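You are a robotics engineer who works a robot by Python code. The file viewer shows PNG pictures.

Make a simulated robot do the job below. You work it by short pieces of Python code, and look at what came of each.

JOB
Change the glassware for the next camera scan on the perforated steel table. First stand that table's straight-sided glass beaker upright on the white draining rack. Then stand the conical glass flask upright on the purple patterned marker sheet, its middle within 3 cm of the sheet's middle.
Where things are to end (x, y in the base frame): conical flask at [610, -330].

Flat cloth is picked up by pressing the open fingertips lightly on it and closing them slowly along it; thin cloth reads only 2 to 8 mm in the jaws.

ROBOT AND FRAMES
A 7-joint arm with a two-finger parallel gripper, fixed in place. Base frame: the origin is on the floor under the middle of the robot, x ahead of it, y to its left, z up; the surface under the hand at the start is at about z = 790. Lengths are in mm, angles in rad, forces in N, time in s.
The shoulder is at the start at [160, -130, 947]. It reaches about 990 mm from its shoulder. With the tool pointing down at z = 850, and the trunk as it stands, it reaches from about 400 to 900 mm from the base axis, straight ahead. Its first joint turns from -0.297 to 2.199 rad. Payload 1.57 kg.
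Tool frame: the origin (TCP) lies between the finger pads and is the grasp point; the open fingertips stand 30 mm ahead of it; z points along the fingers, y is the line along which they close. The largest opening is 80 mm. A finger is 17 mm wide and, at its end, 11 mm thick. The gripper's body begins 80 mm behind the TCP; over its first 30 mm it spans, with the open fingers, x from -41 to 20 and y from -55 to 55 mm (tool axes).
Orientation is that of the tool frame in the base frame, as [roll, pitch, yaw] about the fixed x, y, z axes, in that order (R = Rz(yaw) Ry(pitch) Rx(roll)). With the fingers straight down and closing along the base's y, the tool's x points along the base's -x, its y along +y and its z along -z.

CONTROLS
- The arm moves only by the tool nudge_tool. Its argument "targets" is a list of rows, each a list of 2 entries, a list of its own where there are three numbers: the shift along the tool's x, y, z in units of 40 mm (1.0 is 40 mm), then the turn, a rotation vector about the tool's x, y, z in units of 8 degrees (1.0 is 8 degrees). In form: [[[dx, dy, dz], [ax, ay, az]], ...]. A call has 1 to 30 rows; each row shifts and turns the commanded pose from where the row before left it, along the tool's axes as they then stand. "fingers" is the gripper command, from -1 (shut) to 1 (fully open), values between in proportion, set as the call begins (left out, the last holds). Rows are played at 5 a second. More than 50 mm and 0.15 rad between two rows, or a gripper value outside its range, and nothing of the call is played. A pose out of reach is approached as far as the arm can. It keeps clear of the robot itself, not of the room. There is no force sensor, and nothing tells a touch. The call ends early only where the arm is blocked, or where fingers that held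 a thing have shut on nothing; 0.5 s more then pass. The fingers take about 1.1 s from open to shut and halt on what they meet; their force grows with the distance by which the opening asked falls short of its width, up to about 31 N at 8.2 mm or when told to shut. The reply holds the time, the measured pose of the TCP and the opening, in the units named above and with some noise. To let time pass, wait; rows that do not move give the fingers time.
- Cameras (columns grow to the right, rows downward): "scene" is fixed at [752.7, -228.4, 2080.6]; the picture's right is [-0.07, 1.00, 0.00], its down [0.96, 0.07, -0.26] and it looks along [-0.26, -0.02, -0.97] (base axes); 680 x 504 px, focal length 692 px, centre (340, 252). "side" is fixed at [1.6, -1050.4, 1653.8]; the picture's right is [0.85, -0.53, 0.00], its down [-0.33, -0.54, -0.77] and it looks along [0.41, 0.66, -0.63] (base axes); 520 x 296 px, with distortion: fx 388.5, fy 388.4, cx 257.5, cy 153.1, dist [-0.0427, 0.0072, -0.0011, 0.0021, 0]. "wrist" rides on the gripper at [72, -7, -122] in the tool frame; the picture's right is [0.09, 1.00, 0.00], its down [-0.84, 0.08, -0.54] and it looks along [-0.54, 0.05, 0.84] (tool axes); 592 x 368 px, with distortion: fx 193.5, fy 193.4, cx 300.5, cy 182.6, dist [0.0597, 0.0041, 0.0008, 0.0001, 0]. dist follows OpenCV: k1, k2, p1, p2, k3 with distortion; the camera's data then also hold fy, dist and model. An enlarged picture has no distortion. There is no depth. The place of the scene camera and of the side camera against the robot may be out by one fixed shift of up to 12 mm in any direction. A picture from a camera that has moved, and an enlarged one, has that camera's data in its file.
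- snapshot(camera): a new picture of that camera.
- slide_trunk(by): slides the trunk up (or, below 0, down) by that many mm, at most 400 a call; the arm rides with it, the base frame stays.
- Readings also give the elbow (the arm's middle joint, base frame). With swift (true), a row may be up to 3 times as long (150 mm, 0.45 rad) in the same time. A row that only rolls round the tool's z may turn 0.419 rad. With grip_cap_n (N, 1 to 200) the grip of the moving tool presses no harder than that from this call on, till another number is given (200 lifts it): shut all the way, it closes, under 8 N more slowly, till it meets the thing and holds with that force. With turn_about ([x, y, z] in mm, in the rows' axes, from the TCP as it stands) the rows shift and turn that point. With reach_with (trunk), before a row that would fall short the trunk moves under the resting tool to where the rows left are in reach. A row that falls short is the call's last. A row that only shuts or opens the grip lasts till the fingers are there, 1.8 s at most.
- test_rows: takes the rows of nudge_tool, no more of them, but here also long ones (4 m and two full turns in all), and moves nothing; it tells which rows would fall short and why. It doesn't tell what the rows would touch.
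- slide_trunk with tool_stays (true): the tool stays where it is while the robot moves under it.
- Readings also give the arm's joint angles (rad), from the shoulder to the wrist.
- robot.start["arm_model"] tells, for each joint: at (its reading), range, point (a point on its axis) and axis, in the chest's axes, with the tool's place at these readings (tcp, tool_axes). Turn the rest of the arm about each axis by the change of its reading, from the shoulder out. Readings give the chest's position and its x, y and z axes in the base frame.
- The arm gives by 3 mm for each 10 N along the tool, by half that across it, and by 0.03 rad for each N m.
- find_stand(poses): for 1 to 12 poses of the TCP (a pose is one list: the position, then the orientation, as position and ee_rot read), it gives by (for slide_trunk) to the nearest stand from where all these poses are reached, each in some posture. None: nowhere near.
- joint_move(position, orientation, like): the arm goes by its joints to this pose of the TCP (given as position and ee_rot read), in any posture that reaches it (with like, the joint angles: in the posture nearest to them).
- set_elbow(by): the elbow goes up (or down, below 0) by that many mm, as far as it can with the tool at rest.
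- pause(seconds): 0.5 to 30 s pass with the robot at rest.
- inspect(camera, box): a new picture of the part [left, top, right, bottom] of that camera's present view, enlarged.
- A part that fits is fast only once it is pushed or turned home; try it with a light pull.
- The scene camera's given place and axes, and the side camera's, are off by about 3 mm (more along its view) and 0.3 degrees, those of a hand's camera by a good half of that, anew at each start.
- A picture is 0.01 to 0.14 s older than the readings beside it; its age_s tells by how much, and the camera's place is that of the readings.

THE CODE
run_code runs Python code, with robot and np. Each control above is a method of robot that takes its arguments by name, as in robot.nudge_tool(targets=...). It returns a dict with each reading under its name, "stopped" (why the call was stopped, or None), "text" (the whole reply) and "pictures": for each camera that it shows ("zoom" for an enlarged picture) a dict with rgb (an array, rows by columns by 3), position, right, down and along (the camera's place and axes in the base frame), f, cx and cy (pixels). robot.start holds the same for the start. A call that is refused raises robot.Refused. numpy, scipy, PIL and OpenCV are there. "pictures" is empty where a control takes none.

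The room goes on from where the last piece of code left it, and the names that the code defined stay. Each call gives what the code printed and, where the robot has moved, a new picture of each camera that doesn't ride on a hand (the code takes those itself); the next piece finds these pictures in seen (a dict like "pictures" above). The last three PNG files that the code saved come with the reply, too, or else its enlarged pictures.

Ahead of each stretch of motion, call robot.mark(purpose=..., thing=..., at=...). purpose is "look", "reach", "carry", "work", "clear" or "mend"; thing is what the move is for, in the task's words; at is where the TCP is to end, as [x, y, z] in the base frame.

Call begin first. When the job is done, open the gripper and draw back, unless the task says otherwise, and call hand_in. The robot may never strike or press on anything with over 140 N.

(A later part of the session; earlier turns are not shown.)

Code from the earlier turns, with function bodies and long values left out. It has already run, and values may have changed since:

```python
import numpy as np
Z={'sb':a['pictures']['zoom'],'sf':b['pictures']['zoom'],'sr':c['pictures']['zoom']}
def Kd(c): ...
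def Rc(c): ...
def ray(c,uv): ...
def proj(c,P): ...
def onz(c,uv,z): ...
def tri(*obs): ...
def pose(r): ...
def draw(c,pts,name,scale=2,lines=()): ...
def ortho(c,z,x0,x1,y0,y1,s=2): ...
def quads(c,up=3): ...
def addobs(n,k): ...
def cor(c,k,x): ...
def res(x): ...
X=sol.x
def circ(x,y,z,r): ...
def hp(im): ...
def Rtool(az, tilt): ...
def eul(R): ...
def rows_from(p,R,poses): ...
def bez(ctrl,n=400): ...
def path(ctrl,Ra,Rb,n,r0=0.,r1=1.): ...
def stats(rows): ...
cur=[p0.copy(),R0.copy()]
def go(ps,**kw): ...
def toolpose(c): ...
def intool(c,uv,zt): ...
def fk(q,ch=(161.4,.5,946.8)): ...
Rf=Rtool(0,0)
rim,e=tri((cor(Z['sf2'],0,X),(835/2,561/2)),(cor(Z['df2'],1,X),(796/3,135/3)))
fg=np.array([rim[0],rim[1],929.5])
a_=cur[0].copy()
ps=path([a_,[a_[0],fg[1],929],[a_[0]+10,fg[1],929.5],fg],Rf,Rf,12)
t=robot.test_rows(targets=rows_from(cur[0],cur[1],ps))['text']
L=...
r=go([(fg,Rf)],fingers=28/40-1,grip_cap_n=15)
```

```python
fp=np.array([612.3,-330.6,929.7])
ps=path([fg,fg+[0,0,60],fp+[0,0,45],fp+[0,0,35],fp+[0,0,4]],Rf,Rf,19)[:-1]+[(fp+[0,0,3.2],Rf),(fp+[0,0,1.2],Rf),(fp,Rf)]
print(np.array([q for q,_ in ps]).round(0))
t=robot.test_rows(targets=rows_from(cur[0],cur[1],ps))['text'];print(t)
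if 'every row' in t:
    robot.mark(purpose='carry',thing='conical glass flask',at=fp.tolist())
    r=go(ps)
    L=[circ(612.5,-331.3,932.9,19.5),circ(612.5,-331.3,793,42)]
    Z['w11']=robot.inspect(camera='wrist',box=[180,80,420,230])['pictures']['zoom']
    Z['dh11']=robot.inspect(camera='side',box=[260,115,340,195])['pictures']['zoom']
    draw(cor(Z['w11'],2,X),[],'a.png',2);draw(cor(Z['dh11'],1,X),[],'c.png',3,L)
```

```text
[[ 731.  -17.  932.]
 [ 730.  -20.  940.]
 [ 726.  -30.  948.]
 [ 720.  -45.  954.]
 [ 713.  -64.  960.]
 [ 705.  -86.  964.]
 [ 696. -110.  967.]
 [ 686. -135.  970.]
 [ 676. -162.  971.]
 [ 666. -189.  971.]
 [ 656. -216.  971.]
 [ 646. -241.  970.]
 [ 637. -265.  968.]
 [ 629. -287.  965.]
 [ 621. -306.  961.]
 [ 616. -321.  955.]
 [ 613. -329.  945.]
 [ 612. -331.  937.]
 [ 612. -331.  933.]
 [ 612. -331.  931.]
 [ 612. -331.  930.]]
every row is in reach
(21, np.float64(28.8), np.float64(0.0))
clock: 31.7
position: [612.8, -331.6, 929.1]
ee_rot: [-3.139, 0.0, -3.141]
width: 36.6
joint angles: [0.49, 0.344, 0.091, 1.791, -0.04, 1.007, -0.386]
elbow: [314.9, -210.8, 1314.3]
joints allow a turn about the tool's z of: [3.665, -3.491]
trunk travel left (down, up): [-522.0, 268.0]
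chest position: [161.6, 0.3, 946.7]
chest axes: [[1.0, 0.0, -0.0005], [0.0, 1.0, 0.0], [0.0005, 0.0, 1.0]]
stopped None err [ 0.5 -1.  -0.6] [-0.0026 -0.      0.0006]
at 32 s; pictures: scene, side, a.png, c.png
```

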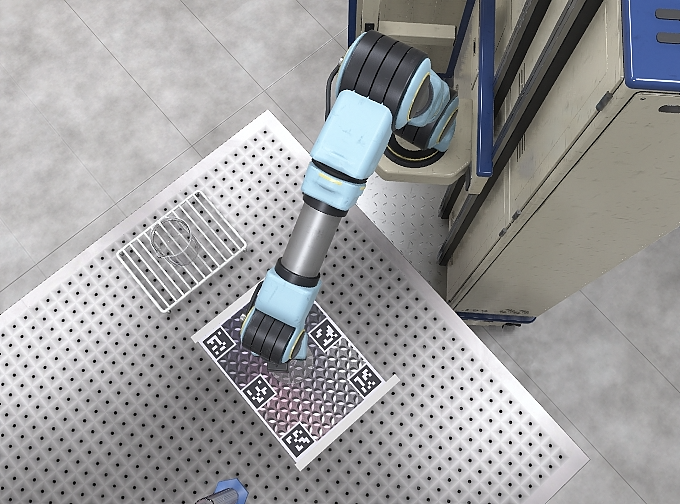

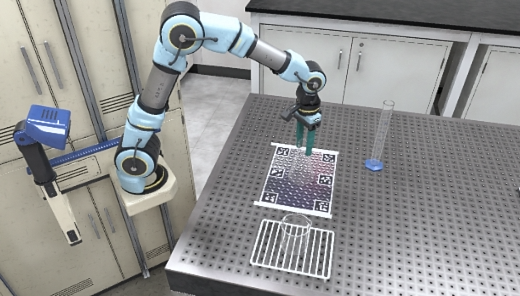

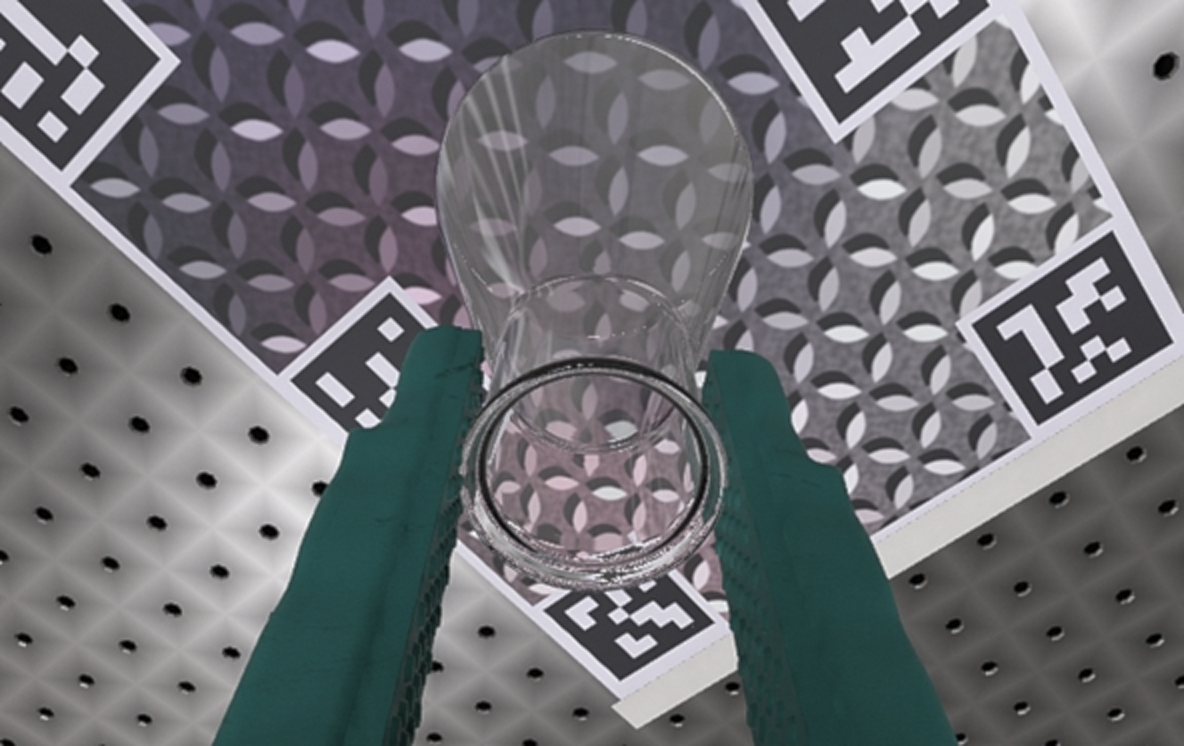

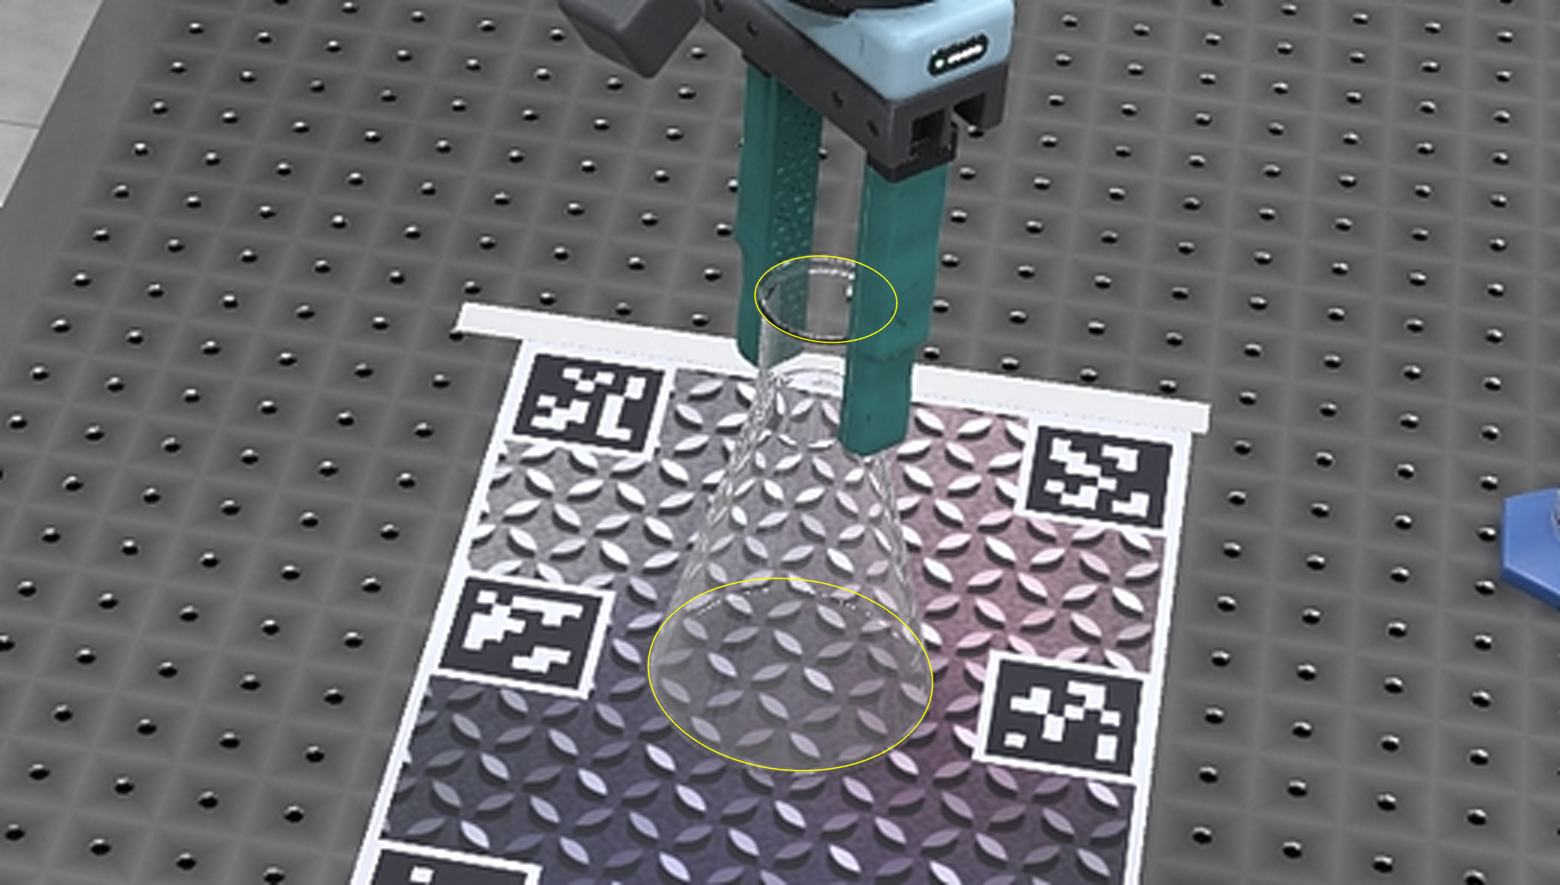

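```python
up=fp+[-25,10,140]
robot.mark(purpose='clear',thing='conical glass flask',at=up.tolist())
r=go([(fp,Rf)],fingers=1)
if r['width']>70:
    r=go(path([fp,fp+[0,0,90],up],Rf,Rf,7))
Z['w12']=robot.inspect(camera='wrist',box=[150,10,430,185])['pictures']['zoom']
Z['d12']=robot.inspect(camera='side',box=[220,95,420,290])['pictures']['zoom']
Z['s12']=robot.inspect(camera='scene',box=[105,180,410,504])['pictures']['zoom']
draw(cor(Z['w12'],2,X),[],'a.png',2,L);draw(Z['d12'],[],'b.png',3);draw(Z['s12'],[],'c.png',2)
print([W.mean(0).round(1)[:2] for _,W in quads(Z['s12'])])
```

```text
(1, np.float64(0.0), np.float64(0.0))
clock: 32.6
position: [612.7, -332.3, 929.6]
ee_rot: [-3.14, 0.0, -3.141]
width: 79.9
joint angles: [0.492, 0.344, 0.091, 1.792, -0.038, 1.005, -0.387]
elbow: [315.5, -209.2, 1312.2]
joints allow a turn about the tool's z of: [3.665, -3.491]
trunk travel left (down, up): [-522.0, 268.0]
chest position: [161.6, 0.3, 946.7]
chest axes: [[1.0, 0.0, -0.0005], [0.0, 1.0, 0.0001], [0.0005, -0.0001, 1.0]]
stopped None err [ 0.4 -1.7 -0.1] [-0.0016 -0.      0.0006]
(7, np.float64(30.6), np.float64(0.0))
clock: 34.4
position: [587.6, -321.5, 1071.7]
ee_rot: [-3.14, 0.002, -3.141]
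width: 79.9
joint angles: [0.504, 0.18, 0.098, 1.613, -0.019, 1.347, -0.405]
elbow: [256.5, -180.6, 1336.7]
joints allow a turn about the tool's z of: [3.491, -2.618]
trunk travel left (down, up): [-522.0, 268.0]
chest position: [161.5, 0.4, 946.7]
chest axes: [[1.0, 0.0, -0.0004], [0.0, 1.0, 0.0], [0.0004, 0.0, 1.0]]
stopped None err [ 0.3 -0.9  2. ] [-0.0016 -0.002   0.0006]
[array([ 759.4, -304.8]), array([ 679.6, -384.6]), array([ 644. , -189.6]), array([ 594.7, -469.6])]
at 34 s; pictures: scene, side, a.png, b.png, c.png
```

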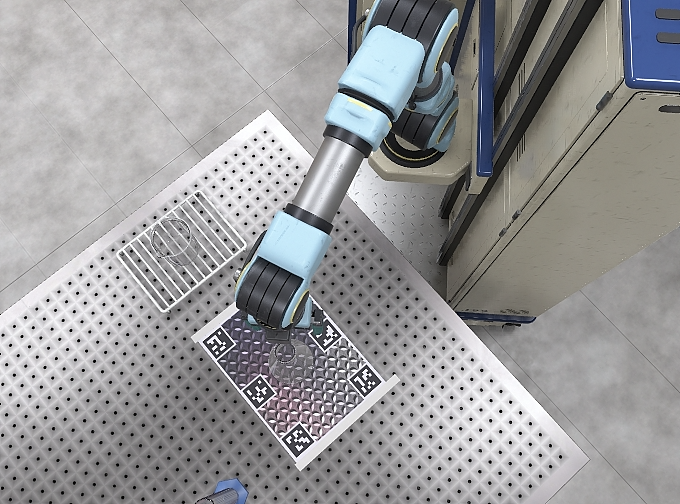

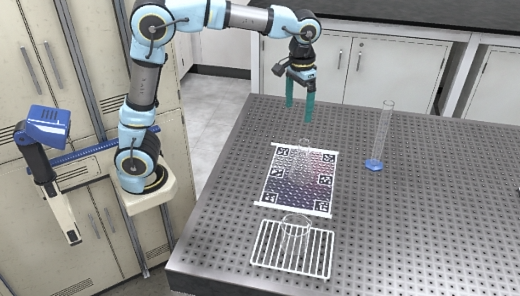

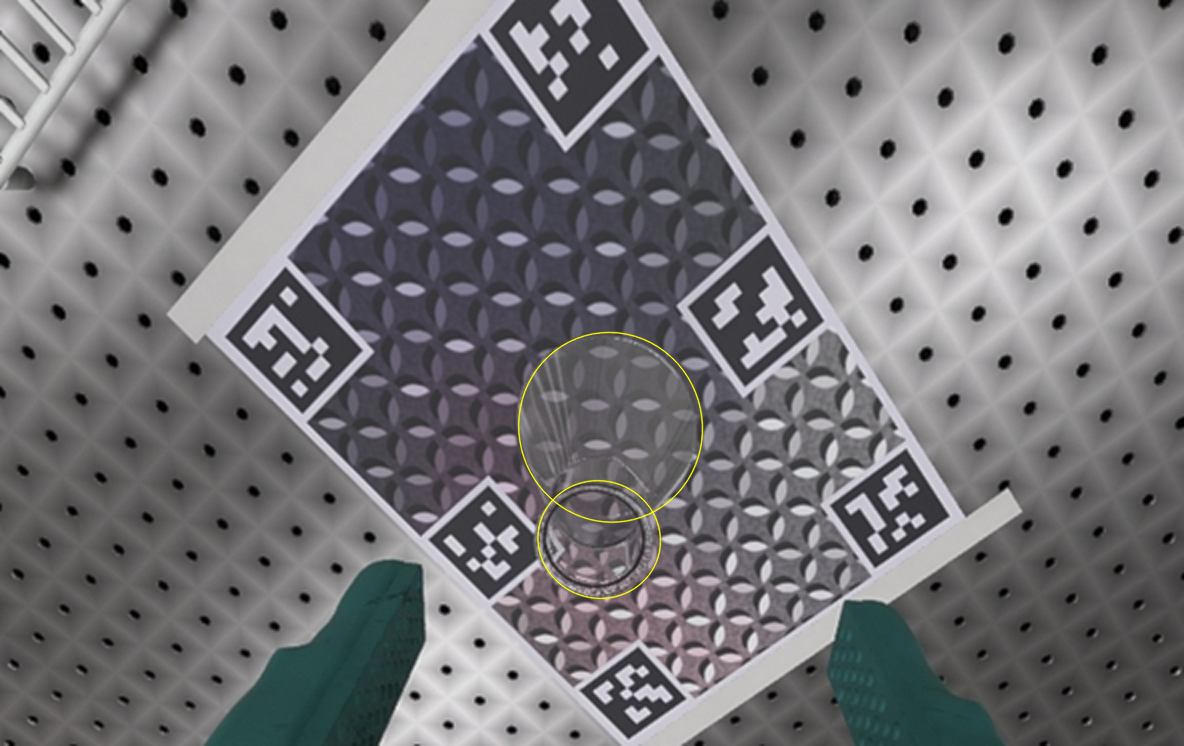

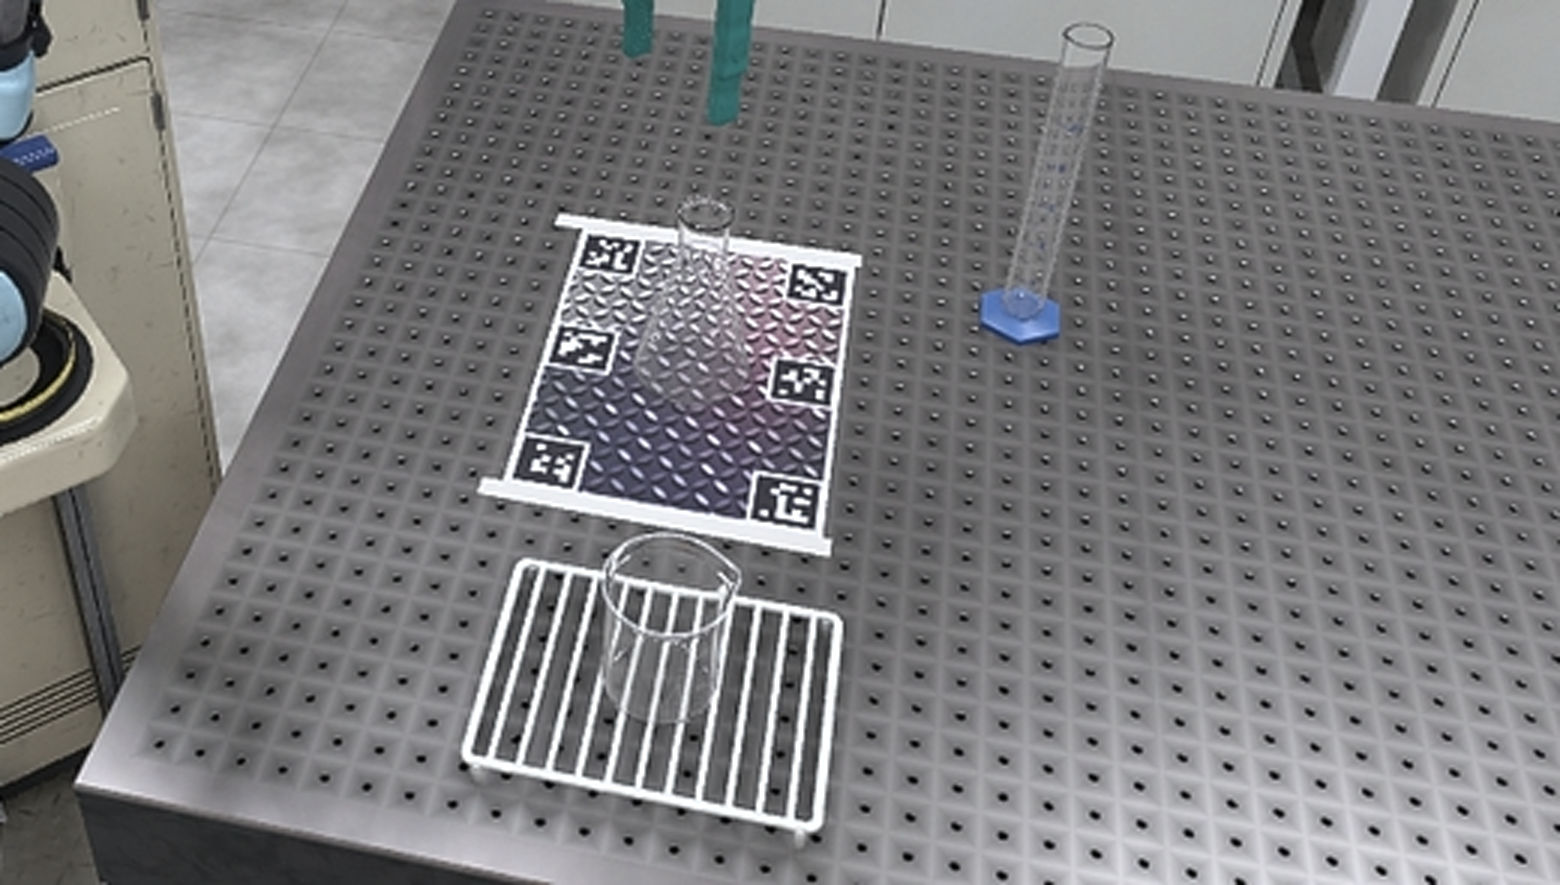

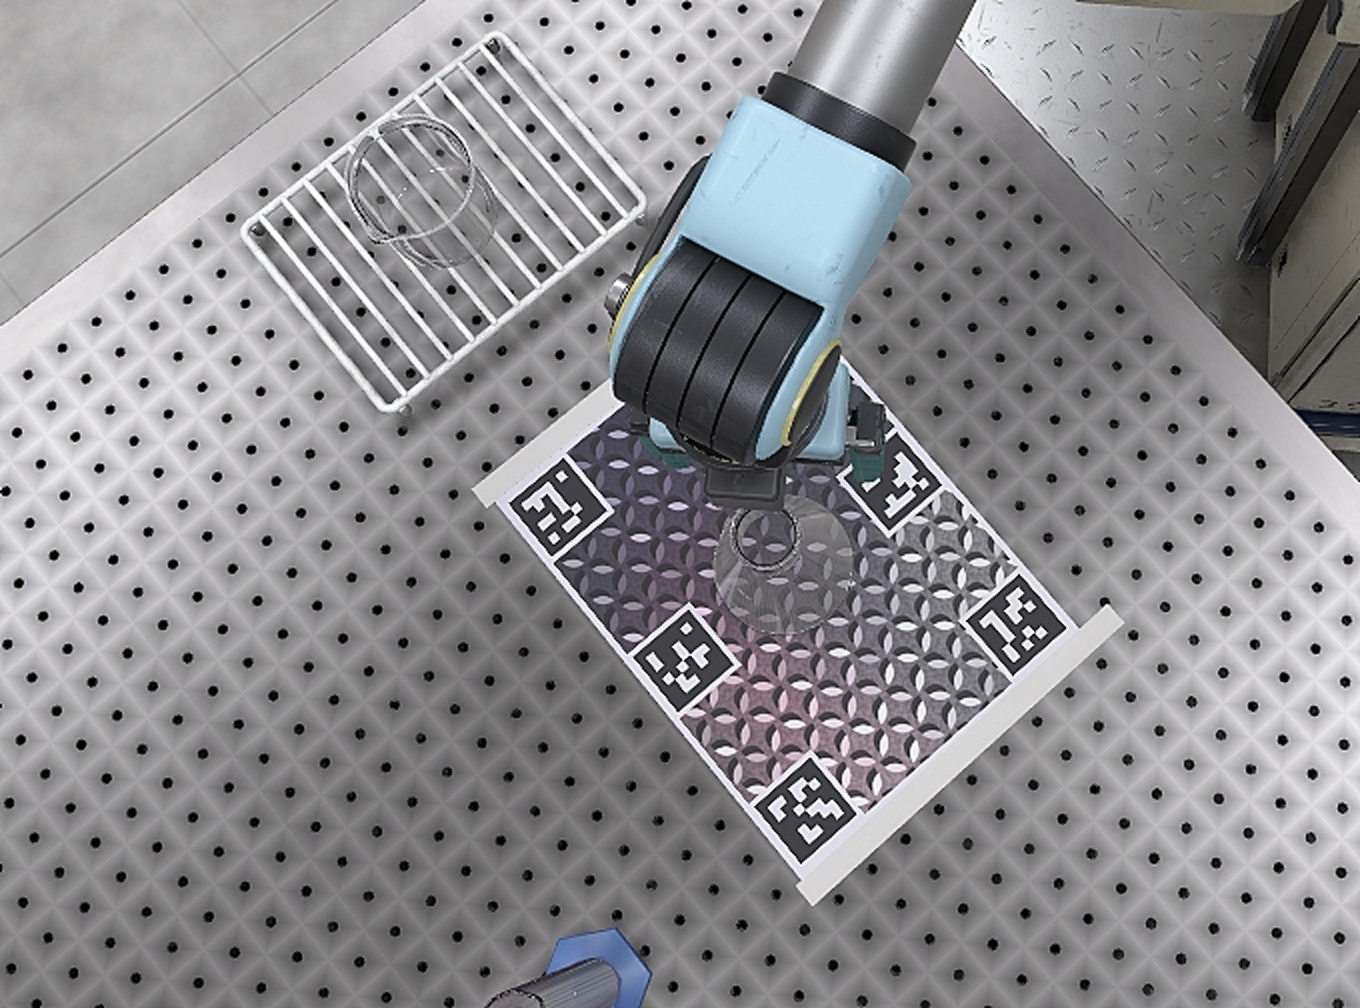

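Request:
hand_in()

```text
Handed in.
```

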